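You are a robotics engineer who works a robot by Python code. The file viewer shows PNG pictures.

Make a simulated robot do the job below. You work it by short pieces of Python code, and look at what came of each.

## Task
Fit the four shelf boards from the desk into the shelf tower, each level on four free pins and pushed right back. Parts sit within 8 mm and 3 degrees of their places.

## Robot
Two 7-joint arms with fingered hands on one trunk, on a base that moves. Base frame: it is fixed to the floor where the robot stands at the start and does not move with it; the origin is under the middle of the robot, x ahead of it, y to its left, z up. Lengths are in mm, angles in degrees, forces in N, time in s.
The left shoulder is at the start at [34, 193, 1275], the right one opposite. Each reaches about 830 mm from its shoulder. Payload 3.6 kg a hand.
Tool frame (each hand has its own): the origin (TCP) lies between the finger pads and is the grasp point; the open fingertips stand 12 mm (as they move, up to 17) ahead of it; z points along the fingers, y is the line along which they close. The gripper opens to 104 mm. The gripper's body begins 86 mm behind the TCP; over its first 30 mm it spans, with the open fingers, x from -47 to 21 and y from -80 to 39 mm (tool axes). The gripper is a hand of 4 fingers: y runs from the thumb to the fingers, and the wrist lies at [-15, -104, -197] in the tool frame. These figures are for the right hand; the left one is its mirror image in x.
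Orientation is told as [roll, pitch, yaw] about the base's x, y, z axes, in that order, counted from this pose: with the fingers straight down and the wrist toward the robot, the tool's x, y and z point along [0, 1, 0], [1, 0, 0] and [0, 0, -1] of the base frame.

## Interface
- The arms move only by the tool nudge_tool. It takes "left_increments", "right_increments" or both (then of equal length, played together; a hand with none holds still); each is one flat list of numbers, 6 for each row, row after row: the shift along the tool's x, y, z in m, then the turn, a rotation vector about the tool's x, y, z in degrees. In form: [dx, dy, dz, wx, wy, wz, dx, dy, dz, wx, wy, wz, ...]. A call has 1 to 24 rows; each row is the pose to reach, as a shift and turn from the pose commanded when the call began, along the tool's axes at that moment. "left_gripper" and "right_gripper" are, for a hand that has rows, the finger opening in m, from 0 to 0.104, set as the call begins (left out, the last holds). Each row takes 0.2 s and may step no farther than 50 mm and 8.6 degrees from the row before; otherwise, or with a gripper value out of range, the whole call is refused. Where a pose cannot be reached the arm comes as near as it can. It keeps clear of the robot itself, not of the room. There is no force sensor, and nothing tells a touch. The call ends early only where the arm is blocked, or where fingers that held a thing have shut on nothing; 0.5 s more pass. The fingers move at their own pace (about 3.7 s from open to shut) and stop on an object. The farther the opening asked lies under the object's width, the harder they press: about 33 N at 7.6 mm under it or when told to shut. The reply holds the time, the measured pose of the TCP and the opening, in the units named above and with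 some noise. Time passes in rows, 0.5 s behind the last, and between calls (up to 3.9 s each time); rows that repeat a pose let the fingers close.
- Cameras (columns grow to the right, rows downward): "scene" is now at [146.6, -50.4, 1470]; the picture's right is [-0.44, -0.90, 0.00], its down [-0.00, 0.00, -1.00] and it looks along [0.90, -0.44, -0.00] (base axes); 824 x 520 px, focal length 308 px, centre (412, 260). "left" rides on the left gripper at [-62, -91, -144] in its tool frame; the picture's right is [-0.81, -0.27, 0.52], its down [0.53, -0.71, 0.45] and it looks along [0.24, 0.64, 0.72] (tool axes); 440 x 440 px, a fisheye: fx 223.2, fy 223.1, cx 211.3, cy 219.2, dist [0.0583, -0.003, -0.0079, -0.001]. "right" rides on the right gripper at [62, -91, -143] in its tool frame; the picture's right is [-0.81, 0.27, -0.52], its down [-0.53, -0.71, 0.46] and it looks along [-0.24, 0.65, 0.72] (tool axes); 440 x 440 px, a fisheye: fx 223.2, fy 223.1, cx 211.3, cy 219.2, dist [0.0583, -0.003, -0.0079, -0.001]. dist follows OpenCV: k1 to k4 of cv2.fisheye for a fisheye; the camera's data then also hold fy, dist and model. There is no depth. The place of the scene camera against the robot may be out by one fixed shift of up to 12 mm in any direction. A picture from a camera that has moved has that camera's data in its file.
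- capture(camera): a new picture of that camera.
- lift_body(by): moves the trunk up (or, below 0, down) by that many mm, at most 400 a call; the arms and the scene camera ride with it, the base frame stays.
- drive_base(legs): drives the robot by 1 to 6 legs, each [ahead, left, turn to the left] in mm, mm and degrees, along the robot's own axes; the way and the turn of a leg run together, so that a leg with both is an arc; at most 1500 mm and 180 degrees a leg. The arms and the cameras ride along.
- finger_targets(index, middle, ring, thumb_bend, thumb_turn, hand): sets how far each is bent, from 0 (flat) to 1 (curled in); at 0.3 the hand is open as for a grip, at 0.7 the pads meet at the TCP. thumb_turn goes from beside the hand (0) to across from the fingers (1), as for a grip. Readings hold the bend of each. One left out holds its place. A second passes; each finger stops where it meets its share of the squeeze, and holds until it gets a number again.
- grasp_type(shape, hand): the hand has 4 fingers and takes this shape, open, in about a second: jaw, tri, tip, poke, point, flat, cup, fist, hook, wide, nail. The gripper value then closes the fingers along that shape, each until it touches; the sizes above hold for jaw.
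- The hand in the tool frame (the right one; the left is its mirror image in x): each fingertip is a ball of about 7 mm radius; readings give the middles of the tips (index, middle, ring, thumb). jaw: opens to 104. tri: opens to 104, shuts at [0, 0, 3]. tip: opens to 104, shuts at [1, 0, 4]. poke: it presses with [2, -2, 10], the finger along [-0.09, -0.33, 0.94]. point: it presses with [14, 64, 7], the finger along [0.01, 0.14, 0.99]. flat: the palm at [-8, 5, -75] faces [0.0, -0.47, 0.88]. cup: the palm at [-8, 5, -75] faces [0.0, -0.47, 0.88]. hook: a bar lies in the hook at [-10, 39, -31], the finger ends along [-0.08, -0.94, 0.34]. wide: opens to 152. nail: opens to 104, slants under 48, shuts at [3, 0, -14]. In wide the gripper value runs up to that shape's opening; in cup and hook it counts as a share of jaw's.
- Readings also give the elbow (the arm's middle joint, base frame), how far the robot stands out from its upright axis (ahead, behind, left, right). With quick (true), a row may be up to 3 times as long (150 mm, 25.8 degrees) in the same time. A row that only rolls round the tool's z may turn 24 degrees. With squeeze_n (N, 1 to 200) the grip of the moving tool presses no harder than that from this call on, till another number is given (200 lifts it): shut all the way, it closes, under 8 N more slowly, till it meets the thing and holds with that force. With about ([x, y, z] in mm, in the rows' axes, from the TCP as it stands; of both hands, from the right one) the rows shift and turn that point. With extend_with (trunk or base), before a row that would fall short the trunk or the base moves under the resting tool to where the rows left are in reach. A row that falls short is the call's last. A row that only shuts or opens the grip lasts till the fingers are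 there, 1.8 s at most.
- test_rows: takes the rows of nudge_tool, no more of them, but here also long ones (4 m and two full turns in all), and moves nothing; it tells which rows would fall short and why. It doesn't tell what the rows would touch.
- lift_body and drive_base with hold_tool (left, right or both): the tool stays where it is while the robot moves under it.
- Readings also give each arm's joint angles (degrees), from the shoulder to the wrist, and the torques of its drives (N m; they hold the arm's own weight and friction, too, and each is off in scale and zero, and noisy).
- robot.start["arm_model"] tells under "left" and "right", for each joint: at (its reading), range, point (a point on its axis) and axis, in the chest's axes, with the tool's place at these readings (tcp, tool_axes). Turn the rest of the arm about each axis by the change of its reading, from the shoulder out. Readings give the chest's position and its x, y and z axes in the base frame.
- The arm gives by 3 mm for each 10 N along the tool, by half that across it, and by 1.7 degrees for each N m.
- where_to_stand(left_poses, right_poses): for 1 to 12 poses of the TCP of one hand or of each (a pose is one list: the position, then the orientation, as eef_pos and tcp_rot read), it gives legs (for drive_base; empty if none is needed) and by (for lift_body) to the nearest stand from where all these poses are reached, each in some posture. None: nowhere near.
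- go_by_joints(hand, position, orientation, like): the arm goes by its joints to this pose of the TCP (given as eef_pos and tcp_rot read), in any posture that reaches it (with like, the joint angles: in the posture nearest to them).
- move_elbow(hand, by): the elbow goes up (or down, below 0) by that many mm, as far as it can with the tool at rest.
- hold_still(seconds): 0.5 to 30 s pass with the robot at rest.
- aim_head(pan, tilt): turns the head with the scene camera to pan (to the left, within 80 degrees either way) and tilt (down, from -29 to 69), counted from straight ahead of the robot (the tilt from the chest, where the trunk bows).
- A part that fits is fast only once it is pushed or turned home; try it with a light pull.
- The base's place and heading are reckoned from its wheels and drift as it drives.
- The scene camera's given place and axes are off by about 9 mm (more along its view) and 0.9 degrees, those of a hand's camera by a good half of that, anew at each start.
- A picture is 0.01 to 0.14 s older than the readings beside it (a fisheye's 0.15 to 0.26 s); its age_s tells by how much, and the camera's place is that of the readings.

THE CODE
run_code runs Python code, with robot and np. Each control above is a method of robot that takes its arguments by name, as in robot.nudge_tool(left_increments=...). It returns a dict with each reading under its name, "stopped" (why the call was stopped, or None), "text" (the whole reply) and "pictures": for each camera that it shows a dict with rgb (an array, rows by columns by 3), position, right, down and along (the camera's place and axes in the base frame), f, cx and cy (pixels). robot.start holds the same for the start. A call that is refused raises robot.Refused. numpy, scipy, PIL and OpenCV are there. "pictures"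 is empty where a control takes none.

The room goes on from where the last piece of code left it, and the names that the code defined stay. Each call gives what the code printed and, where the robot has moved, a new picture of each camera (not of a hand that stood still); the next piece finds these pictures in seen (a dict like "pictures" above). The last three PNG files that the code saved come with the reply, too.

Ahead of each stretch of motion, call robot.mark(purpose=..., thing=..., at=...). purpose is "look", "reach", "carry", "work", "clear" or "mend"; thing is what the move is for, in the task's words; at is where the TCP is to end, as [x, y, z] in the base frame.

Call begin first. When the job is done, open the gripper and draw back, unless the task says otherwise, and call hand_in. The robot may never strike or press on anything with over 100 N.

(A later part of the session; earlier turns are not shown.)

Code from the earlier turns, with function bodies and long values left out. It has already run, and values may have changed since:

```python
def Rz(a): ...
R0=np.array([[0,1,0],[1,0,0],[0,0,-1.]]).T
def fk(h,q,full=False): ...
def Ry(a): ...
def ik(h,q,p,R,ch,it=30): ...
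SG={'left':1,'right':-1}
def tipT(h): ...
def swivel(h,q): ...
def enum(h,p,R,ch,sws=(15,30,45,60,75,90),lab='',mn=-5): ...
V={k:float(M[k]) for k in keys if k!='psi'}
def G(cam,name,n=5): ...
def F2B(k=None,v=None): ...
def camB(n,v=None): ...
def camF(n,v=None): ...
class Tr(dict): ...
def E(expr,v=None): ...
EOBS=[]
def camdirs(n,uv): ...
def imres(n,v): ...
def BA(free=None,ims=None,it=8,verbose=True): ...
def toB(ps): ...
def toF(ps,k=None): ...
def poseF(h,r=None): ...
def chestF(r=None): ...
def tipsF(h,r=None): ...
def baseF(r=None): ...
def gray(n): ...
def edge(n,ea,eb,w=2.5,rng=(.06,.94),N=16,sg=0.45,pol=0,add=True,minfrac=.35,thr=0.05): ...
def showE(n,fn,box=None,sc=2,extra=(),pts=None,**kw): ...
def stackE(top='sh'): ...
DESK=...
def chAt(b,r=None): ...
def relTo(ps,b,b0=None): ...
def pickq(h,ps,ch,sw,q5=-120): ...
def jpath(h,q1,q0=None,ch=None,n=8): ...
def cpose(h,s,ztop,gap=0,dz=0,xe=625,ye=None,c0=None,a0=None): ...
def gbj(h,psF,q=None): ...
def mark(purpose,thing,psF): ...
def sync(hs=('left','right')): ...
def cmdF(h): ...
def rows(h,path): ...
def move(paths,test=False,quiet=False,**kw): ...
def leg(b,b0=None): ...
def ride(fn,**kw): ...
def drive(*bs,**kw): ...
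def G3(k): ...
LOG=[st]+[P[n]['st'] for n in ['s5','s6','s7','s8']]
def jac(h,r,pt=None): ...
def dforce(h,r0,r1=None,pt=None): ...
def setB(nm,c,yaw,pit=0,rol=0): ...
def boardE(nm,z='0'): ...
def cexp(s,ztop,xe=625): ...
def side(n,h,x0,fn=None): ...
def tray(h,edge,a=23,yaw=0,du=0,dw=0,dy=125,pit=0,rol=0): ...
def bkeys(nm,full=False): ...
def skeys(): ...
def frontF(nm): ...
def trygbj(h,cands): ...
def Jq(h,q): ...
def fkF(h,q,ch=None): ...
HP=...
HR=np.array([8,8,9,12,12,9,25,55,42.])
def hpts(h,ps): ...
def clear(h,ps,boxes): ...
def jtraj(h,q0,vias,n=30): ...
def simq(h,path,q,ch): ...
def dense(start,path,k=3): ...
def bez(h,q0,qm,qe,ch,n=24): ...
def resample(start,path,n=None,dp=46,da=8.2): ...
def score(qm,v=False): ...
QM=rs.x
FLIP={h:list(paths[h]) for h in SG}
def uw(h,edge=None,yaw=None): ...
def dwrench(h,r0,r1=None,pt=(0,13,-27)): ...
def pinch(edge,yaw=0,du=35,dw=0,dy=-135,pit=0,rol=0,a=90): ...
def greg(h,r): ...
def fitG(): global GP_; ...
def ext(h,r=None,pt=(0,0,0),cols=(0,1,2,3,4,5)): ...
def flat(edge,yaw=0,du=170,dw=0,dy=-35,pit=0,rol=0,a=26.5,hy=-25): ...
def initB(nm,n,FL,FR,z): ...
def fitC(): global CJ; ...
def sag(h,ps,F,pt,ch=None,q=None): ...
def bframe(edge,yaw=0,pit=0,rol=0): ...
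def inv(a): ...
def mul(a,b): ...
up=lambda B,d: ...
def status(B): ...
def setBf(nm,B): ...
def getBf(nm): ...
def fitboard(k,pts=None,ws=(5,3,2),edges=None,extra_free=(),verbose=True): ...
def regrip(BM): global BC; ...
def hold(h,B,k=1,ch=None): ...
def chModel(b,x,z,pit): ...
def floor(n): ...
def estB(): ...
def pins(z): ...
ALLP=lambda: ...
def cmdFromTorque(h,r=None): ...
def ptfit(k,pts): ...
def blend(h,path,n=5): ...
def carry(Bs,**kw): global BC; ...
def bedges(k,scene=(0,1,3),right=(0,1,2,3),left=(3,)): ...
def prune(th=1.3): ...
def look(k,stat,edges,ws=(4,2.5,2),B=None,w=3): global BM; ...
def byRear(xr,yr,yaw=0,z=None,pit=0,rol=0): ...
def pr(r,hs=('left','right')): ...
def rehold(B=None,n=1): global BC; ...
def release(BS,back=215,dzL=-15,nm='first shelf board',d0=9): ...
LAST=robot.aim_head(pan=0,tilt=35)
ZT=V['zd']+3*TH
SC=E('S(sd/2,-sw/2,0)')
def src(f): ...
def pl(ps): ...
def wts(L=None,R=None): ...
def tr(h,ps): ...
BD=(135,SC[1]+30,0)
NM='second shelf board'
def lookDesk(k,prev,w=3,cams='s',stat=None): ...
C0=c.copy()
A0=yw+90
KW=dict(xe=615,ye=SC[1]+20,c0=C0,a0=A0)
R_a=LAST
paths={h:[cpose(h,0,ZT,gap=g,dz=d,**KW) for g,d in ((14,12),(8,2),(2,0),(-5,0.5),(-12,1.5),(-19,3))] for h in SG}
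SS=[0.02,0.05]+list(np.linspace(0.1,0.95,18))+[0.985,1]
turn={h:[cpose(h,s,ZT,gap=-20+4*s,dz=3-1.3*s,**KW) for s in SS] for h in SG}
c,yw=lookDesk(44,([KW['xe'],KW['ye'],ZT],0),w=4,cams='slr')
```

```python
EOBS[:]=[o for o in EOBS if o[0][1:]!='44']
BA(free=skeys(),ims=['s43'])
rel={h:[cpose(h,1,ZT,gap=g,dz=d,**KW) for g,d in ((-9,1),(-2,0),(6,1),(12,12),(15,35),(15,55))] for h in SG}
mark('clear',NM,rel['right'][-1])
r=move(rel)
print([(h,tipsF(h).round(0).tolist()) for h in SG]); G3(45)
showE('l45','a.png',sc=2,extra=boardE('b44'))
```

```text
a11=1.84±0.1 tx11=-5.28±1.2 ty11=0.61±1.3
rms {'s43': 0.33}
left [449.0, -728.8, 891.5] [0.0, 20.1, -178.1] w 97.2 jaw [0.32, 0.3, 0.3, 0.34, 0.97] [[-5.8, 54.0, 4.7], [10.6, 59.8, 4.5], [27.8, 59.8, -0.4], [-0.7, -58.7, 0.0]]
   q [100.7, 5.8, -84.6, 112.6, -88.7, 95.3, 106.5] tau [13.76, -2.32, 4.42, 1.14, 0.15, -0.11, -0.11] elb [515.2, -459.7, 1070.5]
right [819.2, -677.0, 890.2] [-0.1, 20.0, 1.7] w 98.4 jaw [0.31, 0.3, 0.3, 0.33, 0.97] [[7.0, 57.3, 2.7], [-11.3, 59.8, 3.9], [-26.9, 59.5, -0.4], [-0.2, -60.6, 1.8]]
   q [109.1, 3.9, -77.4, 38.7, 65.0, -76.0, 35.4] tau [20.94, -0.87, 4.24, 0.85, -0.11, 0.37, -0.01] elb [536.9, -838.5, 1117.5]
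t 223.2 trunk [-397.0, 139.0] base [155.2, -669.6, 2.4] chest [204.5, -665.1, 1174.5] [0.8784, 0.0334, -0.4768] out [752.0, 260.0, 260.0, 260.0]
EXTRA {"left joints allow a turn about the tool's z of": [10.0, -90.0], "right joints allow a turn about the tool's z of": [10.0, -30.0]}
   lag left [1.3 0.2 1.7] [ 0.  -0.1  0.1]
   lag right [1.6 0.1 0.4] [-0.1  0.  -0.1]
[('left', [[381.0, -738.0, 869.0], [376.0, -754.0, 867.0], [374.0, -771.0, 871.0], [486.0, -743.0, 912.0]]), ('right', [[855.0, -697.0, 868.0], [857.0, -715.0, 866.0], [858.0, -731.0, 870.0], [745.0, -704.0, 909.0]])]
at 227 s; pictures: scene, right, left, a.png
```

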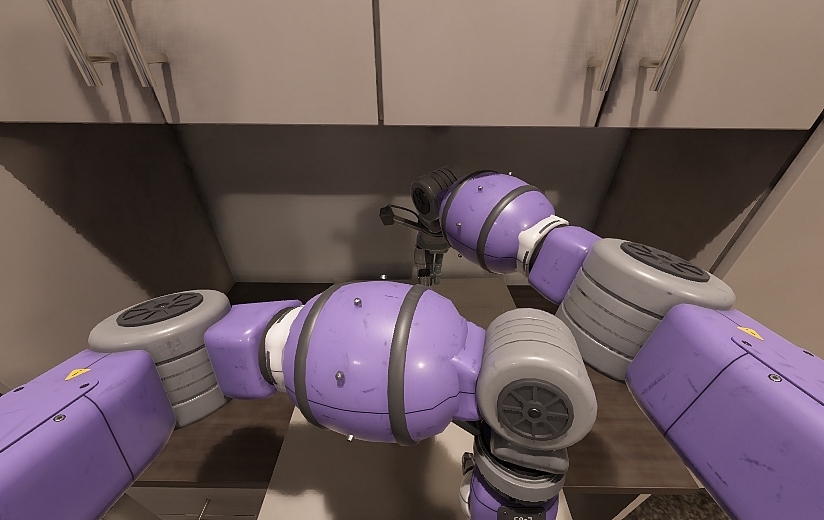

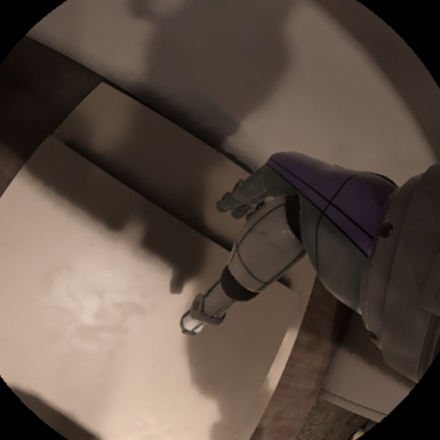

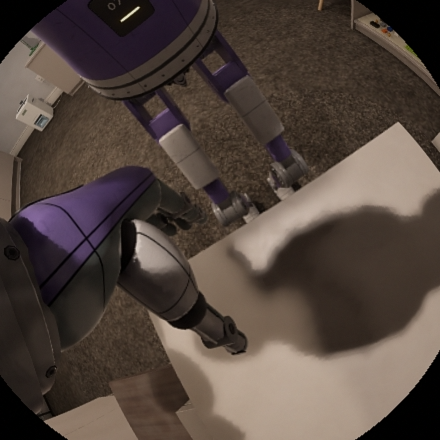

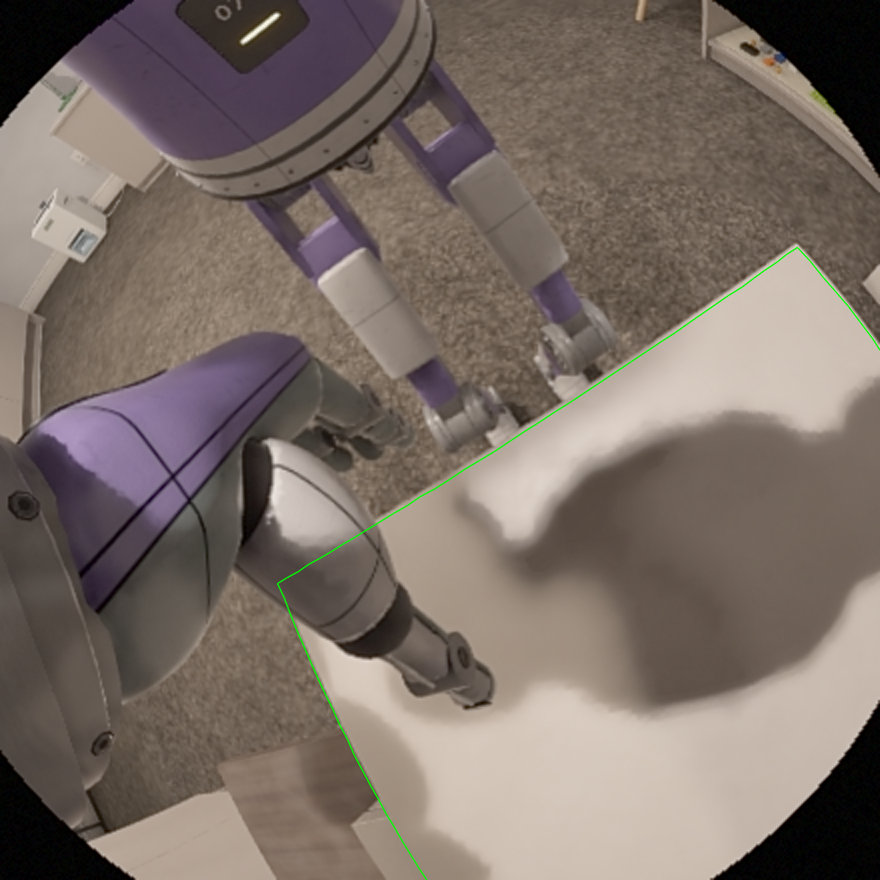

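```python
BT=(-130,-705,0); chT=chAt(BT)
def rideTo(ps,b): 
    b0=baseF(); R=Rz(b[2]-b0[2]); return R@(ps[0]-[b0[0],b0[1],0])+[b[0],b[1],0],R@ps[1]
S0={h:rideTo(poseF(h),BT) for h in SG}
EDGE=np.array([397.,-686,ZT]); EDGE2=EDGE+[-45,-33,0]
BOX=[((397,-880,ZT-19),(834,-490,ZT)),((514,-1105,0),(990,-190,762)),((560,-935,760),(970,-480,ZT-19))]
print('QM',QM)
for i,ps in enumerate(FLIP['left']):
    if i%3==0 or i==len(FLIP['left'])-1: print(i,ps[0].round(0),(ps[0]+ps[1]@tipT('left')).round(0),(ps[0]+ps[1]@[15,-104,-197]).round(0))
FW=flat(EDGE2,du=162,dy=-41,dw=-10); FW0=flat(EDGE2,du=70,dy=-10,dw=-70)
enum('left',*FW,chT,lab='flat'); enum('left',*FW0,chT,lab='flat0')
PP=pinch(EDGE,du=-40); enum('right',*PP,chT,lab='prepinch'); enum('right',*pinch(EDGE),chT,lab='pinch')
for r in LOG[-45:]:
    print(r['t'],np.round(r['left_joint angles']),np.round(r['right_joint angles']),r['left_shape'])
```

```text
QM [ 42.122  70.798 -63.207 116.063 -97.272   1.01  -30.531]
0 [ 309. -493.  909.] [ 285. -483.  855.] [ 233. -382. 1087.]
3 [ 302. -525.  816.] [ 286. -534.  759.] [ 189. -378.  940.]
6 [ 301. -565.  798.] [ 303. -587.  742.] [ 142. -418.  853.]
9 [ 301. -589.  817.] [ 323. -617.  768.] [ 110. -475.  805.]
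12 [ 299. -593.  847.] [ 337. -616.  807.] [  92. -537.  782.]
15 [ 289. -583.  875.] [ 339. -593.  844.] [  89. -600.  777.]
-- left flat
  sw 30 [  59.  -12.  -32.   20. -168.  -64.   -2.] m-4 elb [ 113. -588.  917.]
  sw 45 [  61.  -10.  -47.   20. -152.  -65.   -5.] m12 elb [ 117. -584.  919.]
  sw 45 [ 61. -10. -47.  20.  28.  65. 175.] m-3 elb [ 117. -584.  919.]
  sw 60 [  63.   -8.  -61.   20. -136.  -67.   -8.] m15 elb [ 121. -580.  921.]
  sw 60 [ 63.  -8. -61.  20.  44.  67. 172.] m-0 elb [ 121. -580.  921.]
  sw 75 [  65.   -7.  -76.   20. -121.  -69.   -9.] m16 elb [ 126. -578.  924.]
  sw 75 [ 65.  -7. -76.  20.  59.  69. 171.] m1 elb [ 126. -578.  924.]
  sw 90 [  68.   -7.  -90.   20. -106.  -71.  -11.] m16 elb [ 131. -577.  928.]
  sw 90 [ 68.  -7. -90.  20.  74.  71. 169.] m3 elb [ 131. -577.  928.]
-- left flat0
  sw 30 [ 43.  -5. -32.  33.   9.  69. 176.] m-4 elb [  39. -555.  872.]
  sw 45 [  46.   -2.  -47.   33. -155.  -70.   -8.] m9 elb [  48. -544.  874.]
  sw 45 [ 46.  -2. -47.  33.  25.  70. 172.] m0 elb [  48. -544.  874.]
  sw 60 [  49.    0.  -61.   33. -139.  -72.  -12.] m23 elb [  60. -535.  877.]
  sw 60 [ 49.   0. -61.  33.  41.  72. 168.] m4 elb [  60. -535.  877.]
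  sw 75 [  53.    2.  -75.   33. -124.  -75.  -15.] m25 elb [  72. -530.  883.]
  sw 75 [ 53.   2. -75.  33.  56.  75. 165.] m7 elb [  72. -530.  883.]
  sw 90 [  57.    2.  -90.   33. -109.  -79.  -17.] m25 elb [  86. -528.  889.]
  sw 90 [ 57.   2. -90.  33.  71.  79. 163.] m9 elb [  86. -528.  889.]
-- right prepinch
  sw 15 [  16.    4.  -21.  121.  -20.  -58. -157.] m15 elb [-105. -906.  855.]
  sw 15 [ 16.   4. -21. 121. 160.  58.  23.] m4 elb [-105. -906.  855.]
  sw 30 [  21.   15.  -30.  121.  -21.  -63. -142.] m23 elb [ -77. -963.  859.]
  sw 30 [ 21.  15. -30. 121. 159.  63.  38.] m5 elb [ -77. -963.  859.]
  sw 45 [  29.   26.  -41.  121.  -20.  -67. -128.] m23 elb [  -39. -1013.   876.]
  sw 45 [ 29.  26. -41. 121. 160.  67.  52.] m4 elb [  -39. -1013.   876.]
  sw 60 [  40.   34.  -54.  121.  -18.  -72. -115.] m23 elb [    5. -1051.   902.]
  sw 60 [ 40.  34. -54. 121. 162.  72.  65.] m2 elb [    5. -1051.   902.]
  sw 75 [  54.   40.  -71.  121.  -15.  -76. -101.] m23 elb [   54. -1074.   936.]
  sw 75 [ 54.  40. -71. 121. 165.  76.  79.] m-1 elb [   54. -1074.   936.]
  sw 90 [ 70.  42. -90. 121. -12. -79. -88.] m23 elb [  103. -1083.   977.]
  sw 90 [ 70.  42. -90. 121. 168.  79.  92.] m-4 elb [  103. -1083.   977.]
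-- right pinch
  sw 15 [  29.    3.  -20.  108.  -16.  -58. -157.] m15 elb [ -31. -903.  853.]
  sw 15 [ 29.   3. -20. 108. 164.  58.  23.] m-0 elb [ -31. -903.  853.]
  sw 30 [  34.   14.  -30.  108.  -15.  -61. -143.] m29 elb [  -8. -956.  863.]
  sw 30 [ 34.  14. -30. 108. 165.  61.  37.] m-1 elb [  -8. -956.  863.]
  sw 45 [  41.   23.  -41.  108.  -13.  -64. -129.] m36 elb [   23. -1001.   883.]
  sw 45 [ 41.  23. -41. 108. 167.  64.  51.] m-3 elb [   23. -1001.   883.]
  sw 60 [  51.   31.  -55.  108.  -10.  -67. -116.] m36 elb [   59. -1036.   914.]
  sw 75 [  64.   36.  -72.  108.   -7.  -69. -102.] m36 elb [   98. -1058.   952.]
  sw 90 [ 78.  38. -90. 108.  -3. -70. -89.] m36 elb [  137. -1066.   995.]
0.0 [ 75.  23. -72. 107.  28. -92.  73.] [  7. 116. -35. 116.  37.  -9.  75.] jaw
14.8 [ 75.  23. -72. 107.  28. -92.  73.] [  7. 117. -35. 116.  37.  -9.  75.] jaw
16.6 [  63.   11.  -46.  116.    6. -107.   48.] [ 37. 117. -51. 122.  44. -10.  64.] jaw
24.8 [ 102.   39.  -74.   85. -105.   96.  -46.] [ 105.   39.  -74.   67. -104.   93.  -64.] jaw
28.1 [ 102.   39.  -74.   85. -105.   96.  -46.] [ 104.   39.  -74.   67. -104.   93.  -64.] jaw
60.1 [101.   2. -82. 108. -88.  98. 106.] [ 114.    5.  -86.   37. -104.   74. -147.] jaw
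78.6 [ 97.  82. -73. 130. -90.  66. -12.] [ 95.  84. -72. 130. -90.  66. -13.] jaw
99.2 [  13.   23.  -42.  103. -117.  -54.  -58.] [   5.   14.  -28.  104. -133.  -43.  -47.] jaw
104.3 [  26.   18.  -40.   91. -115.  -50.  -54.] [  21.   12.  -29.   92. -128.  -41.  -46.] fingers
105.7 [  33.   17.  -41.   83. -117.  -52.  -49.] [  30.   14.  -33.   83. -127.  -46.  -43.] fingers
110.5 [  21.   20.  -47.   85. -127.  -68.  -45.] [  11.   15.  -26.  118.  -52.  -34. -121.] fingers
111.8 [  21.   20.  -47.   84. -127.  -68.  -45.] [  12.   16.  -26.  118.  -50.  -36. -122.] flat
114.7 [  55.    4.  -60.   47. -132.  -58.  -18.] [  35.   20.  -29.  113.   -9.  -64. -143.] flat
181.4 [ 61.  33. -58. 117. -41. -41. -94.] [  98.   36.  -60.  110.   50.  -91. -122.] flat
191.2 [  71.   31.  -51.  131.  -34.  -45. -111.] [ 116.   37.  -53.  122.   53. -102. -118.] flat
195.8 [  71.   31.  -51.  131.  -34.  -45. -111.] [101.  36. -70.  63.  72. -92. 112.] flat
200.3 [ 100.   40.  -74.   87. -107.   95.  -42.] [101.  36. -70.  64.  72. -92. 112.] jaw
208.9 [ 100.   40.  -74.   87. -107.   95.  -42.] [101.  37. -70.  64.  72. -92. 112.] jaw
at 227 s; pictures: none, as the robot has not moved
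```

```python
from scipy.interpolate import PchipInterpolator, CubicSpline
def jspl(h,qs,ch,n=80):
    qs=np.array(qs,float); t=np.r_[0,np.cumsum(np.linalg.norm(np.diff(qs,axis=0),axis=1))]; f=CubicSpline(t/t[-1],qs,bc_type='natural')
    return [fkF(h,f(s),ch) for s in np.linspace(0,1,n+1)[1:]]
HPF=np.array([[11,96,-25],[-11,106,-18],[-33,97,-24],[40,57,-47],[13,35,-75],[-40,35,-75],[62,-91,-143],[-15,-104,-197],[-15,-70,-153.]]); HRF=np.array([8,8,8,9,12,12,25,55,42.])
def body(h,q,ch,shape='jaw'):
    pp,RR,pts,_=fk(h,q,True); p=ch[0]+ch[1]@pp; R=ch[1]@RR; J=ch[0]+pts@ch[1].T
    hp,hr=(HP,HR) if shape=='jaw' else (HPF,HRF)
    X=np.r_[p+(hp*[-SG[h],1,1])@R.T,[J[3]+(J[5]-J[3])*s for s in (0,.3,.5,.7,.85)],[J[1]+(J[3]-J[1])*s for s in (.4,.7)]]
    return X,np.r_[hr,60,50,58,55,40,55,50]
def boxd(X,Rr,boxes): return min((np.linalg.norm(np.maximum(0,np.maximum(np.array(lo)-X,X-np.array(hi))),axis=1)-Rr).min() for lo,hi in boxes)
def check(paths,ch,boxes,shapes={'left':'flat','right':'jaw'},q=None,every=1):
    q=q or {h:LAST[h+'_joint angles'] for h in SG}; q=dict(q)
    for i in range(len(paths['left'])):
        o={};er={}
        for h in SG: q[h],er[h],_,_=ik(h,q[h],*paths[h][i],ch); o[h]=body(h,q[h],ch,shapes[h])
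        d=(np.linalg.norm(o['left'][0][:,None]-o['right'][0][None],axis=2)-o['left'][1][:,None]-o['right'][1][None]).min()
        if i%every==0 or i==len(paths['left'])-1: print(i,'hh %.0f'%d,*[f"| {paths[h][i][0].round(0)} {q[h].round(0).astype(int).tolist()} e{er[h]:.0f} cl {boxd(*o[h],boxes):.0f}" for h in SG])
    return q
BT=(-90,-700,0); chT=chAt(BT); S0={h:rideTo(poseF(h),BT) for h in SG}
def flipPaths(S0,ch,EDGE,EDGE2,N=None):
    FW=flat(EDGE2,du=162,dy=-41,dw=-10); FW0=flat(EDGE2,du=85,dy=-5,dw=-38); PP=pinch(EDGE,du=-38,dw=3)
    qL=[LAST['left_joint angles'],[85,66,-73,124,-90,66,12],QM,[22,32,-48,100,-115,-45,-48],pickq('left',FW0,ch,50)]
    qe=pickq('right',PP,ch,50,q5=-20); qm=pickq('right',pinch(EDGE,du=-30,dw=75,dy=-135,a=108),ch,55,q5=-20)
    qR=[LAST['right_joint angles'],qm,qe]
    raw={'left':jspl('left',qL,ch)[:-1]+[FW0],'right':jspl('right',qR,ch)[:-1]+[PP]}
    n={h:len(resample(S0[h],raw[h])) for h in SG}; print(n,np.round(qL[-1]),np.round(qm),np.round(qe)); N=N or max(n.values())
    return {h:resample(S0[h],raw[h],n=N) for h in SG}
pp=flipPaths(S0,chT,EDGE,EDGE2); qq=check(pp,chT,BOX)
```

```text
{'left': 23, 'right': 26} [  38.    7.  -51.   58. -147.  -60.  -18.] [  53.   34.  -49.  136.   14. -103. -121.] [  25.   30.  -44.  127.  -24.  -70. -124.]
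0 hh 35 | [ 230. -744.  889.] [100, 14, -83, 115, -89, 94, 94] e0 cl 223 | [ 559. -735.  888.] [109, 5, -78, 43, 66, -78, 30] e0 cl 36
1 hh 62 | [ 255. -715.  888.] [99, 23, -81, 117, -89, 93, 81] e0 cl 211 | [ 545. -736.  885.] [108, 7, -79, 47, 67, -79, 24] e0 cl 31
2 hh 87 | [ 275. -685.  887.] [98, 31, -79, 119, -89, 91, 68] e0 cl 184 | [ 531. -739.  883.] [108, 8, -79, 51, 68, -81, 19] e0 cl 28
3 hh 106 | [ 290. -655.  886.] [96, 39, -77, 121, -89, 88, 56] e0 cl 162 | [ 519. -742.  882.] [108, 10, -80, 55, 68, -82, 14] e0 cl 25
4 hh 116 | [ 301. -628.  884.] [94, 47, -75, 122, -90, 85, 43] e0 cl 144 | [ 507. -746.  882.] [108, 11, -81, 59, 69, -83, 8] e0 cl 23
5 hh 141 | [ 308. -602.  880.] [91, 54, -73, 123, -90, 79, 31] e0 cl 127 | [ 496. -751.  883.] [108, 13, -82, 63, 70, -84, 3] e0 cl 22
6 hh 172 | [ 312. -579.  872.] [87, 61, -72, 124, -90, 73, 19] e0 cl 113 | [ 485. -756.  883.] [108, 14, -83, 67, 71, -85, -2] e0 cl 21
7 hh 210 | [ 315. -560.  859.] [82, 68, -71, 124, -90, 63, 8] e0 cl 103 | [ 475. -762.  885.] [108, 16, -83, 71, 71, -86, -8] e0 cl 21
8 hh 250 | [ 317. -543.  842.] [76, 73, -72, 123, -91, 52, -1] e0 cl 99 | [ 466. -768.  886.] [108, 18, -84, 75, 72, -87, -13] e0 cl 21
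9 hh 283 | [ 318. -531.  824.] [70, 76, -73, 122, -92, 39, -9] e0 cl 97 | [ 458. -775.  888.] [108, 19, -85, 79, 72, -87, -19] e0 cl 22
10 hh 293 | [ 320. -526.  811.] [66, 77, -75, 120, -93, 28, -16] e0 cl 98 | [ 450. -781.  891.] [109, 21, -86, 83, 72, -88, -24] e0 cl 23
11 hh 290 | [ 322. -527.  802.] [62, 77, -76, 119, -94, 17, -21] e0 cl 98 | [ 442. -787.  893.] [109, 23, -87, 88, 72, -88, -29] e0 cl 24
12 hh 274 | [ 324. -534.  798.] [58, 75, -78, 118, -97, 7, -23] e0 cl 94 | [ 435. -793.  896.] [110, 25, -88, 92, 72, -89, -34] e0 cl 25
13 hh 256 | [ 326. -545.  799.] [46, 72, -67, 116, -101, 1, -25] e0 cl 89 | [ 428. -799.  898.] [110, 26, -89, 96, 72, -89, -40] e0 cl 27
14 hh 234 | [ 329. -558.  804.] [35, 67, -57, 115, -104, -4, -29] e0 cl 81 | [ 422. -805.  901.] [111, 28, -90, 100, 71, -89, -45] e0 cl 28
15 hh 213 | [ 332. -570.  812.] [30, 62, -53, 114, -105, -9, -34] e0 cl 71 | [ 415. -810.  903.] [112, 30, -91, 105, 70, -89, -50] e0 cl 29
16 hh 195 | [ 336. -580.  821.] [27, 57, -51, 113, -106, -15, -38] e0 cl 60 | [ 408. -815.  905.] [113, 32, -93, 109, 69, -89, -55] e0 cl 32
17 hh 182 | [ 339. -587.  831.] [25, 53, -50, 111, -107, -21, -41] e0 cl 49 | [ 401. -819.  907.] [113, 34, -94, 114, 67, -89, -60] e0 cl 36
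18 hh 170 | [ 342. -592.  840.] [23, 48, -49, 109, -109, -26, -44] e0 cl 39 | [ 394. -823.  908.] [114, 36, -96, 118, 65, -88, -65] e0 cl 39
19 hh 163 | [ 345. -593.  848.] [22, 43, -49, 107, -110, -32, -46] e0 cl 30 | [ 386. -825.  909.] [114, 38, -98, 123, 63, -88, -70] e0 cl 43
20 hh 162 | [ 347. -593.  853.] [22, 38, -48, 105, -112, -38, -47] e0 cl 24 | [ 378. -827.  908.] [115, 40, -100, 127, 59, -87, -74] e0 cl 48
21 hh 164 | [ 349. -595.  855.] [22, 33, -48, 101, -114, -44, -48] e0 cl 18 | [ 371. -826.  905.] [115, 42, -103, 132, 53, -86, -78] e0 cl 52
22 hh 151 | [ 355. -604.  851.] [24, 26, -49, 93, -119, -52, -46] e0 cl 17 | [ 366. -823.  896.] [113, 43, -107, 136, 42, -84, -79] e0 cl 47
23 hh 112 | [ 368. -637.  838.] [31, 19, -54, 80, -125, -59, -39] e0 cl 22 | [ 369. -820.  876.] [108, 43, -111, 136, 26, -83, -76] e0 cl 32
24 hh 72 | [ 382. -673.  828.] [37, 14, -58, 68, -130, -62, -32] e0 cl 29 | [ 372. -822.  848.] [101, 41, -116, 132, 9, -84, -70] e0 cl 23
25 hh 34 | [ 395. -709.  820.] [43, 10, -63, 58, -133, -64, -24] e0 cl 35 | [ 359. -821.  812.] [94, 38, -122, 127, -8, -88, -65] e0 cl 50
at 227 s; pictures: none, as the robot has not moved
```

```python
mark('reach',NM,pinch(EDGE))
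drive(BT); r=robot.grasp_type(shape='flat',hand='left'); pr(r,['left']); sync()
G3(46)
showE('s46','a.png',sc=2,extra=DESK+boardE('b44'))
def flipPaths(S0,ch,EDGE,EDGE2,N=24,dwl=-45):
    FW0=flat(EDGE2,du=80,dy=0,dw=dwl); PP=pinch(EDGE,du=-38,dw=3)
    qL=[LAST['left_joint angles'],[85,66,-73,124,-90,66,12],QM,[21,30,-48,96,-115,-45,-46],pickq('left',FW0,ch,50)]
    L=resample(S0['left'],jspl('left',qL,ch)[:-1]+[FW0],n=N)
    wv=np.array([-15,-104,-197.]); w0=S0['right'][0]+S0['right'][1]@wv; w1=PP[0]+PP[1]@wv; Rr=[]
    for s in np.arange(1,N+1)/N:
        R=Rz(180*s)@Ry(20+70*s)@R0; g=1-(1-s)**1.6; w=w0+(w1-w0)*[g,g,s**3]; Rr.append((w-R@wv,R))
    assert np.allclose(Rr[-1][1],PP[1],atol=1e-6)
    return {'left':L,'right':Rr}
pp=flipPaths({h:cmdF(h) for h in SG},chestF(),EDGE,EDGE2); qq=check(pp,chestF(),BOX); move(pp,test=True)
```

```text
legs [[-229.0, -23.9, -0.56]]
left [224.5, -765.5, 890.9] [-0.2, 20.1, -179.0] w 97.2 jaw [0.32, 0.3, 0.3, 0.34, 0.97] [[-5.8, 54.0, 4.7], [10.6, 59.8, 4.5], [27.8, 59.8, -0.4], [-0.7, -58.7, 0.0]]
   q [100.7, 5.8, -84.6, 112.5, -88.7, 95.4, 106.5] tau [14.02, -1.71, 4.67, 1.6, 0.23, -0.15, -0.05] elb [294.9, -497.0, 1071.1]
right [594.7, -719.8, 889.2] [-0.1, 20.1, 0.8] w 98.4 jaw [0.32, 0.3, 0.3, 0.33, 0.97] [[5.8, 54.9, 4.1], [-11.3, 59.8, 3.9], [-26.9, 59.5, -0.4], [-0.2, -60.6, 1.8]]
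   q [109.0, 4.1, -77.4, 39.0, 65.0, -76.1, 35.5] tau [21.29, -0.55, 4.3, 0.98, -0.15, 0.3, 0.01] elb [309.2, -875.7, 1119.4]
t 229.6 trunk [-397.0, 139.0] base [-74.6, -699.9, 1.3] chest [-18.2, -697.2, 1174.1] [0.8786, 0.0197, -0.4772] out [752.0, 260.0, 260.0, 260.0]
left [224.6, -764.6, 891.7] [-0.2, 20.1, -179.0] w 0.0 flat [0.04, 0.03, 0.02, 0.34, 0.11] [[-11.5, 91.4, -17.0], [10.4, 102.2, -15.0], [31.8, 94.6, -20.8], [-48.3, 51.9, -45.4]]
   q [100.7, 5.8, -84.6, 112.6, -88.7, 95.4, 106.5] tau [14.17, -1.81, 4.31, 1.27, 0.29, -0.18, -0.05] elb [294.9, -497.0, 1071.1]
t 230.7 trunk [-397.0, 139.0] base [-74.9, -700.0, 1.3] chest [-19.6, -697.8, 1173.8] [0.8788, 0.0197, -0.4769] out [752.0, 260.0, 260.0, 260.0]
0 hh 55 | [ 235. -744.  888.] [100, 15, -83, 115, -89, 94, 93] e0 cl 220 | [ 538. -739.  889.] [107, 11, -77, 54, 67, -80, 34] e0 cl 35
1 hh 76 | [ 262. -712.  886.] [99, 24, -81, 117, -89, 92, 79] e0 cl 203 | [ 500. -743.  888.] [106, 16, -77, 66, 69, -84, 32] e0 cl 32
2 hh 64 | [ 283. -680.  885.] [98, 33, -78, 119, -89, 90, 66] e0 cl 175 | [ 463. -750.  888.] [105, 20, -78, 75, 72, -87, 30] e0 cl 29
3 hh 66 | [ 298. -649.  884.] [96, 41, -76, 121, -89, 87, 52] e0 cl 152 | [ 429. -760.  887.] [104, 24, -78, 83, 74, -89, 27] e0 cl 26
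4 hh 100 | [ 308. -620.  881.] [93, 49, -74, 122, -90, 83, 39] e0 cl 133 | [ 396. -773.  888.] [104, 27, -79, 90, 76, -92, 23] e0 cl 24
5 hh 145 | [ 315. -594.  876.] [90, 57, -73, 123, -90, 77, 26] e0 cl 117 | [ 367. -788.  888.] [103, 29, -80, 96, 77, -94, 20] e0 cl 22
6 hh 195 | [ 318. -572.  866.] [85, 64, -72, 124, -90, 69, 15] e0 cl 103 | [ 342. -804.  888.] [103, 32, -81, 102, 79, -97, 16] e0 cl 24
7 hh 235 | [ 320. -554.  852.] [79, 70, -71, 124, -91, 58, 4] e0 cl 95 | [ 320. -822.  889.] [104, 34, -83, 107, 79, -99, 12] e0 cl 35
8 hh 257 | [ 322. -540.  835.] [73, 75, -72, 123, -91, 45, -5] e0 cl 91 | [ 302. -840.  889.] [104, 36, -84, 112, 79, -101, 7] e0 cl 52
9 hh 277 | [ 324. -532.  819.] [68, 77, -74, 122, -92, 33, -13] e0 cl 91 | [ 289. -858.  889.] [104, 37, -86, 116, 78, -103, 3] e0 cl 68
10 hh 288 | [ 326. -531.  808.] [63, 77, -76, 120, -94, 21, -19] e0 cl 91 | [ 279. -875.  889.] [105, 39, -88, 120, 77, -104, -2] e0 cl 80
11 hh 294 | [ 328. -536.  801.] [59, 76, -77, 118, -96, 10, -23] e0 cl 89 | [ 274. -890.  888.] [105, 40, -91, 124, 74, -106, -7] e0 cl 90
12 hh 293 | [ 330. -546.  798.] [49, 73, -70, 116, -102, 1, -23] e0 cl 86 | [ 272. -903.  887.] [106, 41, -94, 127, 71, -107, -12] e0 cl 95
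13 hh 287 | [ 334. -558.  800.] [34, 67, -56, 115, -107, -3, -26] e0 cl 82 | [ 274. -914.  885.] [106, 42, -97, 130, 67, -108, -17] e0 cl 97
14 hh 273 | [ 337. -571.  804.] [27, 61, -50, 113, -109, -8, -31] e0 cl 75 | [ 278. -921.  883.] [107, 42, -100, 132, 62, -108, -22] e0 cl 96
15 hh 258 | [ 341. -580.  810.] [23, 55, -47, 111, -110, -13, -35] e0 cl 67 | [ 285. -925.  880.] [107, 42, -103, 134, 56, -108, -27] e0 cl 92
16 hh 246 | [ 344. -587.  815.] [21, 49, -46, 109, -111, -20, -39] e0 cl 60 | [ 294. -925.  875.] [108, 42, -107, 136, 49, -107, -32] e0 cl 86
17 hh 234 | [ 347. -591.  820.] [20, 43, -45, 106, -112, -26, -41] e0 cl 54 | [ 304. -922.  870.] [108, 41, -112, 137, 43, -106, -36] e0 cl 78
18 hh 219 | [ 349. -592.  823.] [19, 38, -45, 103, -114, -32, -43] e0 cl 50 | [ 315. -914.  864.] [108, 40, -116, 137, 35, -104, -40] e0 cl 69
19 hh 202 | [ 350. -594.  823.] [19, 32, -45, 99, -116, -39, -45] e0 cl 49 | [ 325. -902.  856.] [108, 39, -120, 136, 27, -102, -44] e0 cl 60
20 hh 181 | [ 353. -601.  821.] [20, 25, -46, 92, -120, -47, -44] e0 cl 48 | [ 335. -886.  848.] [108, 37, -125, 135, 20, -100, -47] e0 cl 52
21 hh 145 | [ 365. -631.  816.] [27, 18, -50, 79, -127, -56, -37] e0 cl 47 | [ 344. -867.  837.] [107, 35, -129, 134, 12, -97, -49] e0 cl 47
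22 hh 95 | [ 379. -670.  814.] [35, 14, -55, 68, -133, -61, -30] e0 cl 45 | [ 352. -846.  826.] [106, 33, -133, 131, 4, -93, -51] e0 cl 47
23 hh 40 | [ 390. -704.  813.] [41, 10, -60, 58, -137, -64, -23] e0 cl 42 | [ 359. -821.  812.] [105, 30, -136, 127, -3, -90, -52] e0 cl 50
right hand would fall short: row 24 (row 24: the arm would meet the robot's body; short by 1.0 mm and 15.0 degrees; the last pose is in reach with the trunk moved by 50.0 mm; with extend_with the robot looks for a place from which the rows are in reach)
left fingertips at the last pose, as now bent (base frame): [[478.0, -710.0, 757.0], [480.0, -735.0, 753.0], [464.0, -751.0, 750.0], [449.0, -659.0, 749.0]]
right fingertips at the last pose, as now bent (base frame): [[384.0, -815.0, 758.0], [384.0, -798.0, 753.0], [379.0, -782.0, 753.0], [382.0, -809.0, 872.0]]
at 231 s; pictures: scene, right, left, a.png
```

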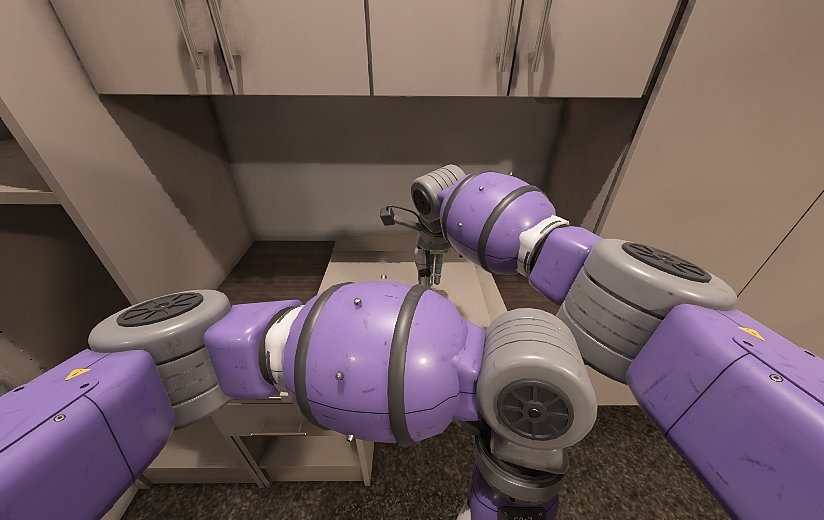

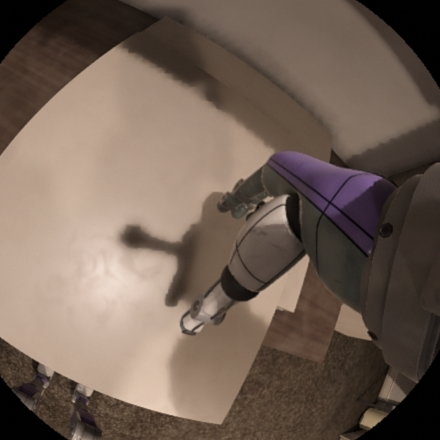

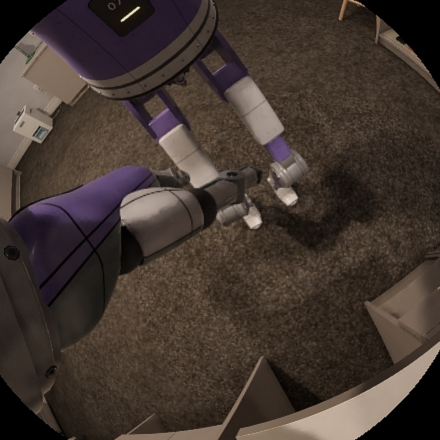

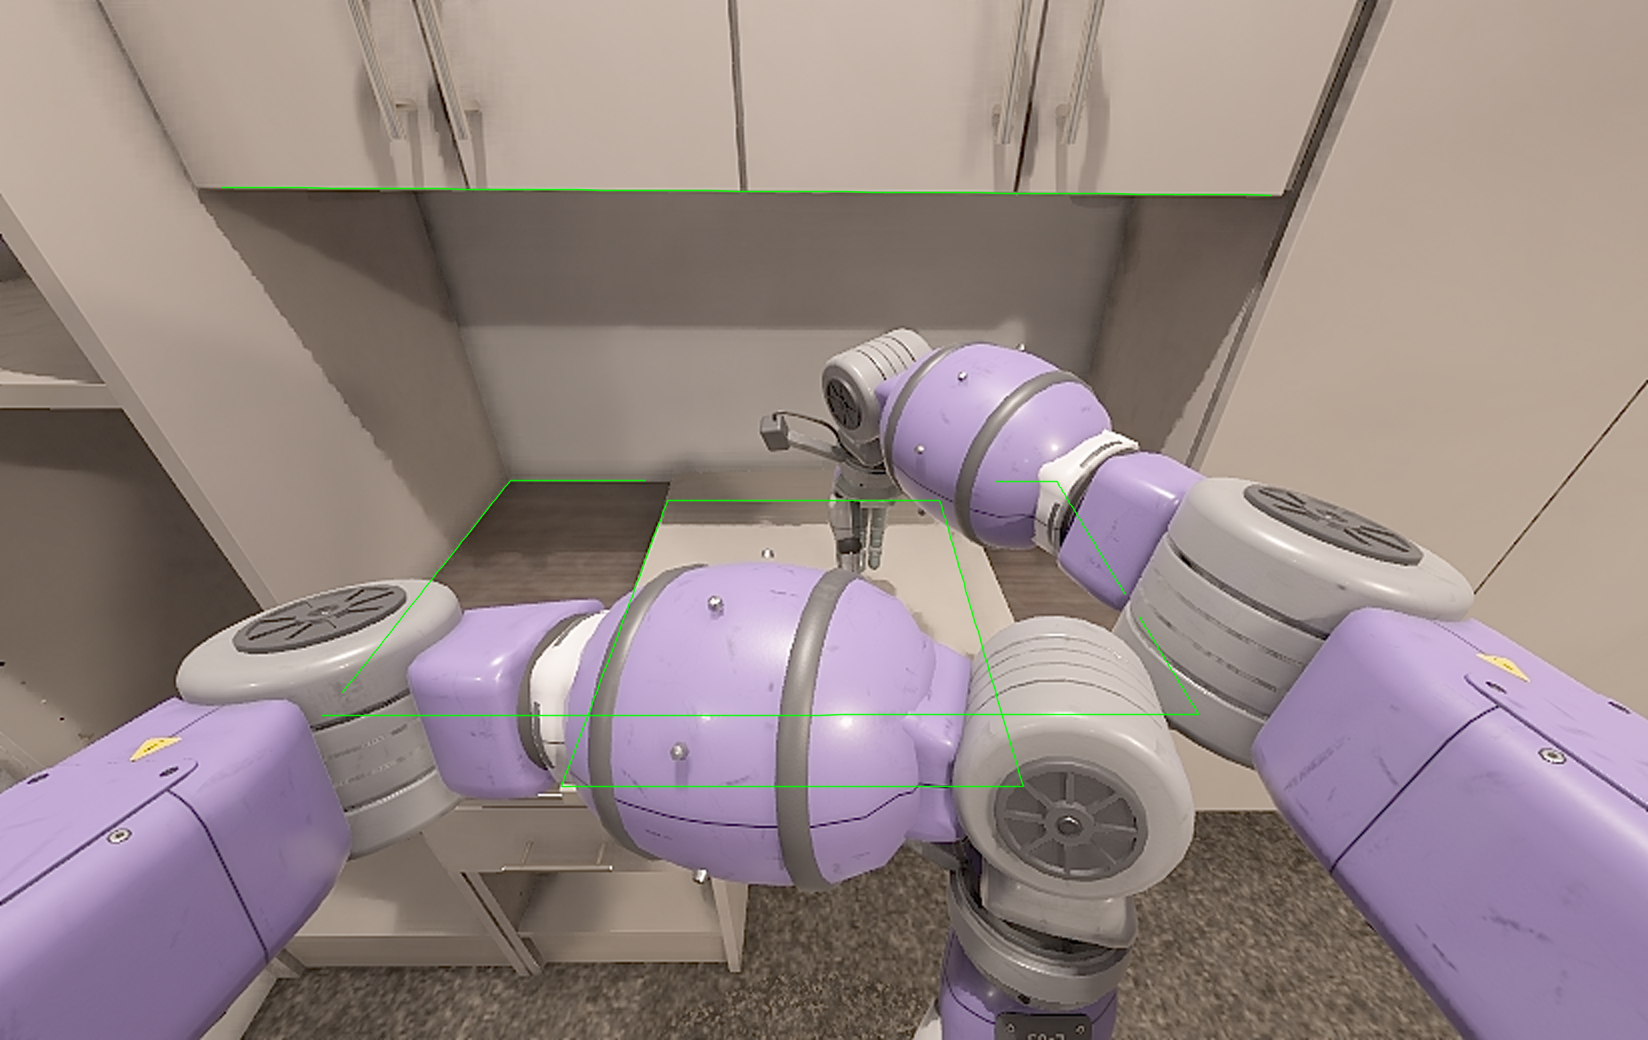

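```python
def flipPaths(S0,ch,EDGE,EDGE2,N=24,dwl=-45,dyl=45,dul=70,pw=1.35):
    FW0=flat(EDGE2,du=dul,dy=dyl,dw=dwl); PP=pinch(EDGE,du=-34,dw=3)
    qL=[LAST['left_joint angles'],[85,66,-73,124,-90,66,12],QM,[21,30,-48,96,-115,-45,-46],pickq('left',FW0,ch,50)]
    L=resample(S0['left'],jspl('left',qL,ch)[:-1]+[FW0],n=N)
    wv=np.array([-15,-104,-197.]); w0=S0['right'][0]+S0['right'][1]@wv; w1=PP[0]+PP[1]@wv; Rr=[]
    for s in np.arange(1,N+1)/N:
        R=Rz(180*s)@Ry(20+70*s)@R0; g=1-(1-s)**pw; w=w0+(w1-w0)*[g,g,s**3]; Rr.append((w-R@wv,R))
    return {'left':L,'right':Rr}
pp=flipPaths({h:cmdF(h) for h in SG},chestF(),EDGE,EDGE2); qq=check(pp,chestF(),BOX,every=2); move(pp,test=True)
```

```text
0 hh 53 | [ 235. -744.  888.] [100, 15, -83, 115, -89, 94, 93] e0 cl 220 | [ 542. -738.  889.] [107, 10, -77, 52, 67, -80, 33] e0 cl 35
2 hh 73 | [ 282. -681.  885.] [98, 32, -78, 119, -89, 90, 66] e0 cl 176 | [ 474. -749.  888.] [105, 18, -78, 71, 72, -86, 28] e0 cl 29
4 hh 102 | [ 308. -622.  882.] [93, 49, -74, 122, -90, 83, 40] e0 cl 134 | [ 413. -771.  888.] [104, 24, -79, 85, 76, -92, 20] e0 cl 24
6 hh 192 | [ 318. -573.  867.] [85, 64, -72, 124, -90, 69, 15] e0 cl 104 | [ 363. -802.  888.] [104, 29, -81, 96, 78, -96, 12] e0 cl 23
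8 hh 262 | [ 322. -539.  835.] [73, 75, -72, 123, -91, 46, -5] e0 cl 92 | [ 327. -837.  889.] [104, 33, -84, 106, 79, -101, 3] e0 cl 32
10 hh 291 | [ 325. -529.  808.] [63, 77, -76, 120, -94, 21, -19] e0 cl 91 | [ 305. -871.  889.] [105, 37, -88, 114, 76, -104, -6] e0 cl 56
12 hh 291 | [ 330. -545.  798.] [51, 73, -72, 117, -102, 1, -22] e0 cl 86 | [ 298. -900.  887.] [106, 39, -93, 121, 71, -106, -16] e0 cl 69
14 hh 270 | [ 337. -571.  803.] [28, 61, -50, 113, -108, -7, -31] e0 cl 76 | [ 303. -918.  883.] [107, 41, -99, 127, 62, -106, -26] e0 cl 71
16 hh 238 | [ 344. -589.  813.] [21, 49, -46, 109, -111, -19, -39] e0 cl 62 | [ 316. -923.  875.] [108, 41, -106, 131, 50, -105, -35] e0 cl 63
18 hh 215 | [ 349. -595.  821.] [19, 38, -44, 103, -114, -31, -44] e0 cl 52 | [ 333. -912.  864.] [108, 40, -114, 134, 36, -102, -43] e0 cl 51
20 hh 180 | [ 353. -598.  822.] [20, 26, -45, 93, -120, -46, -44] e0 cl 48 | [ 348. -885.  848.] [108, 37, -123, 133, 20, -98, -49] e0 cl 39
22 hh 125 | [ 370. -637.  817.] [32, 19, -54, 73, -132, -60, -28] e0 cl 43 | [ 359. -845.  826.] [106, 33, -131, 130, 4, -92, -52] e0 cl 42
23 hh 81 | [ 380. -659.  813.] [38, 17, -59, 64, -137, -64, -21] e0 cl 42 | [ 363. -821.  812.] [105, 31, -135, 127, -3, -89, -53] e0 cl 47
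right hand would fall short: row 24 (row 24: the arm would meet the robot's body; short by 2.0 mm and 16.0 degrees; the last pose is in reach with the trunk moved by 50.0 mm; with extend_with the robot looks for a place from which the rows are in reach)
left fingertips at the last pose, as now bent (base frame): [[467.0, -665.0, 757.0], [469.0, -690.0, 753.0], [452.0, -706.0, 750.0], [438.0, -614.0, 748.0]]
right fingertips at the last pose, as now bent (base frame): [[388.0, -815.0, 758.0], [388.0, -798.0, 753.0], [383.0, -782.0, 753.0], [386.0, -809.0, 872.0]]
at 231 s; pictures: scene
```

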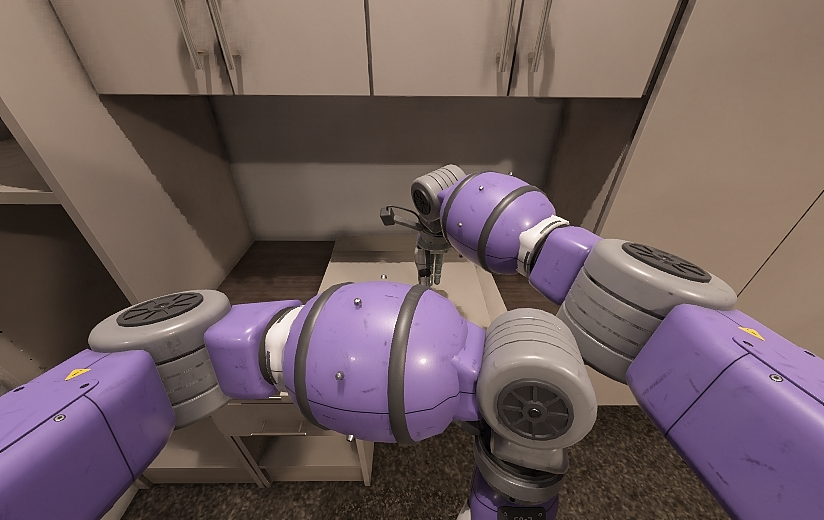

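```python
def rightPath(S,PP,N=24,pw=1.35,pz=3,pb=1.,py=1.,bul=0,start=(0,20)):
    wv=np.array([-15,-104,-197.]); w0=S[0]+S[1]@wv; w1=PP[0]+PP[1]@wv; Rr=[]
    for s in np.arange(1,101)/100:
        R=Rz(180*s**py)@Ry(20+70*s**pb)@R0; g=1-(1-s)**pw; w=w0+(w1-w0)*[g,g,s**pz]+[0,bul*np.sin(np.pi*s),0]; Rr.append((w-R@wv,R))
    return Rr
PP=pinch(EDGE,du=-34,dw=3); ch=chestF()
for pw in (0.7,1,1.35,2):
  for pz in (1.5,3):
    for pb in (0.5,1,2):
        raw=rightPath(cmdF('right'),PP,pw=pw,pz=pz,pb=pb); path=resample(cmdF('right'),raw); q=LAST['right_joint angles']; cl=999; m6=0
        for ps in path: q=ik('right',q,*ps,ch)[0]; cl=min(cl,boxd(*body('right',q,ch),BOX)); m6=max(m6,abs(q[5]))
        print(pw,pz,pb,len(path),'sw %.0f cl %.0f q6 %.0f'%(swivel('right',q),cl,m6),q.round(0))
```

```text
0.7 1.5 0.5 25 sw 130 cl -7 q6 110 [ 105.   30. -135.  127.   -3.  -89.  -52.]
0.7 1.5 1 24 sw 128 cl -9 q6 98 [ 104.   31. -134.  127.   -4.  -89.  -54.]
0.7 1.5 2 25 sw 124 cl -9 q6 89 [ 101.   34. -130.  127.   -5.  -89.  -58.]
0.7 3 0.5 25 sw 128 cl -8 q6 114 [ 104.   31. -134.  127.   -4.  -89.  -54.]
0.7 3 1 24 sw 126 cl -8 q6 102 [ 102.   33. -132.  127.   -4.  -89.  -56.]
0.7 3 2 25 sw 122 cl -4 q6 92 [  99.   35. -129.  127.   -6.  -88.  -59.]
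1 1.5 0.5 25 sw 131 cl 10 q6 112 [ 106.   29. -137.  127.   -3.  -89.  -51.]
1 1.5 1 24 sw 130 cl -8 q6 99 [ 105.   30. -135.  127.   -3.  -89.  -52.]
1 1.5 2 25 sw 126 cl -8 q6 89 [ 102.   32. -132.  127.   -4.  -89.  -56.]
1 3 0.5 25 sw 132 cl -2 q6 114 [ 106.   29. -137.  127.   -2.  -89.  -50.]
1 3 1 24 sw 128 cl 15 q6 104 [ 104.   32. -134.  127.   -4.  -89.  -54.]
1 3 2 25 sw 124 cl 14 q6 94 [ 101.   33. -131.  127.   -5.  -89.  -57.]
1.35 1.5 0.5 25 sw 133 cl 14 q6 114 [ 107.   28. -138.  127.   -2.  -89.  -50.]
1.35 1.5 1 24 sw 131 cl -2 q6 101 [ 106.   29. -137.  127.   -2.  -89.  -51.]
1.35 1.5 2 25 sw 128 cl -6 q6 92 [ 104.   31. -134.  127.   -4.  -89.  -54.]
1.35 3 0.5 25 sw 135 cl 25 q6 114 [ 108.   27. -140.  127.   -1.  -89.  -47.]
1.35 3 1 24 sw 129 cl 22 q6 106 [ 105.   31. -135.  127.   -3.  -89.  -53.]
1.35 3 2 25 sw 126 cl 21 q6 96 [ 102.   33. -132.  127.   -4.  -89.  -56.]
2 1.5 0.5 25 sw 137 cl 17 q6 114 [ 109.   26. -141.  127.   -1.  -89.  -46.]
2 1.5 1 24 sw 133 cl 5 q6 104 [ 107.   28. -138.  127.   -2.  -89.  -49.]
2 1.5 2 25 sw 130 cl 3 q6 94 [ 105.   30. -136.  127.   -3.  -89.  -52.]
2 3 0.5 25 sw 139 cl 25 q6 114 [ 111.   24. -143.  127.    1.  -89.  -43.]
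2 3 1 24 sw 131 cl 24 q6 109 [ 106.   30. -136.  127.   -3.  -89.  -51.]
2 3 2 25 sw 128 cl 30 q6 99 [ 104.   31. -134.  127.   -4.  -89.  -54.]
at 231 s; pictures: none, as the robot has not moved
```

```python
raw=rightPath(cmdF('right'),PP)
pp['right']=resample(cmdF('right'),raw[:80],n=24); qq=check(pp,chestF(),BOX,every=2)
t_=robot.test_rows(**{h+'_increments':rows(h,p) for h,p in pp.items()})['text']; print(t_)
```

```text
0 hh 49 | [ 235. -744.  888.] [100, 15, -83, 115, -89, 94, 93] e0 cl 220 | [ 553. -737.  889.] [108, 8, -77, 48, 66, -79, 34] e0 cl 36
2 hh 92 | [ 282. -681.  885.] [98, 32, -78, 119, -89, 90, 66] e0 cl 176 | [ 498. -744.  888.] [106, 16, -77, 65, 70, -84, 30] e0 cl 31
4 hh 106 | [ 308. -622.  882.] [93, 49, -74, 122, -90, 83, 40] e0 cl 134 | [ 446. -758.  887.] [105, 21, -78, 77, 74, -89, 24] e0 cl 27
6 hh 181 | [ 318. -573.  867.] [85, 64, -72, 124, -90, 69, 15] e0 cl 104 | [ 399. -778.  888.] [104, 26, -79, 88, 77, -93, 18] e0 cl 23
8 hh 263 | [ 322. -539.  835.] [73, 75, -72, 123, -91, 46, -5] e0 cl 92 | [ 361. -804.  888.] [104, 30, -81, 97, 78, -97, 12] e0 cl 23
10 hh 281 | [ 325. -529.  808.] [63, 77, -76, 120, -94, 21, -19] e0 cl 91 | [ 331. -832.  889.] [104, 33, -84, 104, 79, -100, 5] e0 cl 29
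12 hh 268 | [ 330. -545.  798.] [51, 73, -72, 117, -102, 1, -22] e0 cl 86 | [ 311. -860.  889.] [105, 36, -87, 111, 78, -103, -3] e0 cl 49
14 hh 246 | [ 337. -571.  803.] [28, 61, -50, 113, -108, -7, -31] e0 cl 76 | [ 300. -886.  888.] [106, 38, -90, 118, 74, -105, -11] e0 cl 64
16 hh 234 | [ 344. -589.  813.] [21, 49, -46, 109, -111, -19, -39] e0 cl 62 | [ 299. -906.  886.] [107, 40, -95, 123, 69, -106, -19] e0 cl 71
18 hh 229 | [ 349. -595.  821.] [19, 38, -44, 103, -114, -31, -44] e0 cl 52 | [ 304. -919.  882.] [108, 41, -100, 127, 61, -106, -27] e0 cl 70
20 hh 213 | [ 353. -598.  822.] [20, 26, -45, 93, -120, -46, -44] e0 cl 48 | [ 315. -923.  876.] [108, 41, -106, 131, 52, -105, -34] e0 cl 65
22 hh 182 | [ 370. -637.  817.] [32, 19, -54, 73, -132, -60, -28] e0 cl 43 | [ 328. -917.  868.] [109, 40, -112, 133, 41, -103, -41] e0 cl 55
23 hh 167 | [ 380. -659.  813.] [38, 17, -59, 64, -137, -64, -21] e0 cl 42 | [ 335. -910.  863.] [109, 40, -115, 134, 35, -102, -44] e0 cl 49
every row is in reach
left fingertips at the last pose, as now bent (base frame): [[467.0, -665.0, 757.0], [469.0, -690.0, 753.0], [452.0, -706.0, 750.0], [438.0, -614.0, 748.0]]
right fingertips at the last pose, as now bent (base frame): [[348.0, -898.0, 808.0], [356.0, -883.0, 804.0], [362.0, -868.0, 805.0], [372.0, -907.0, 920.0]]
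at 231 s; pictures: scene
```

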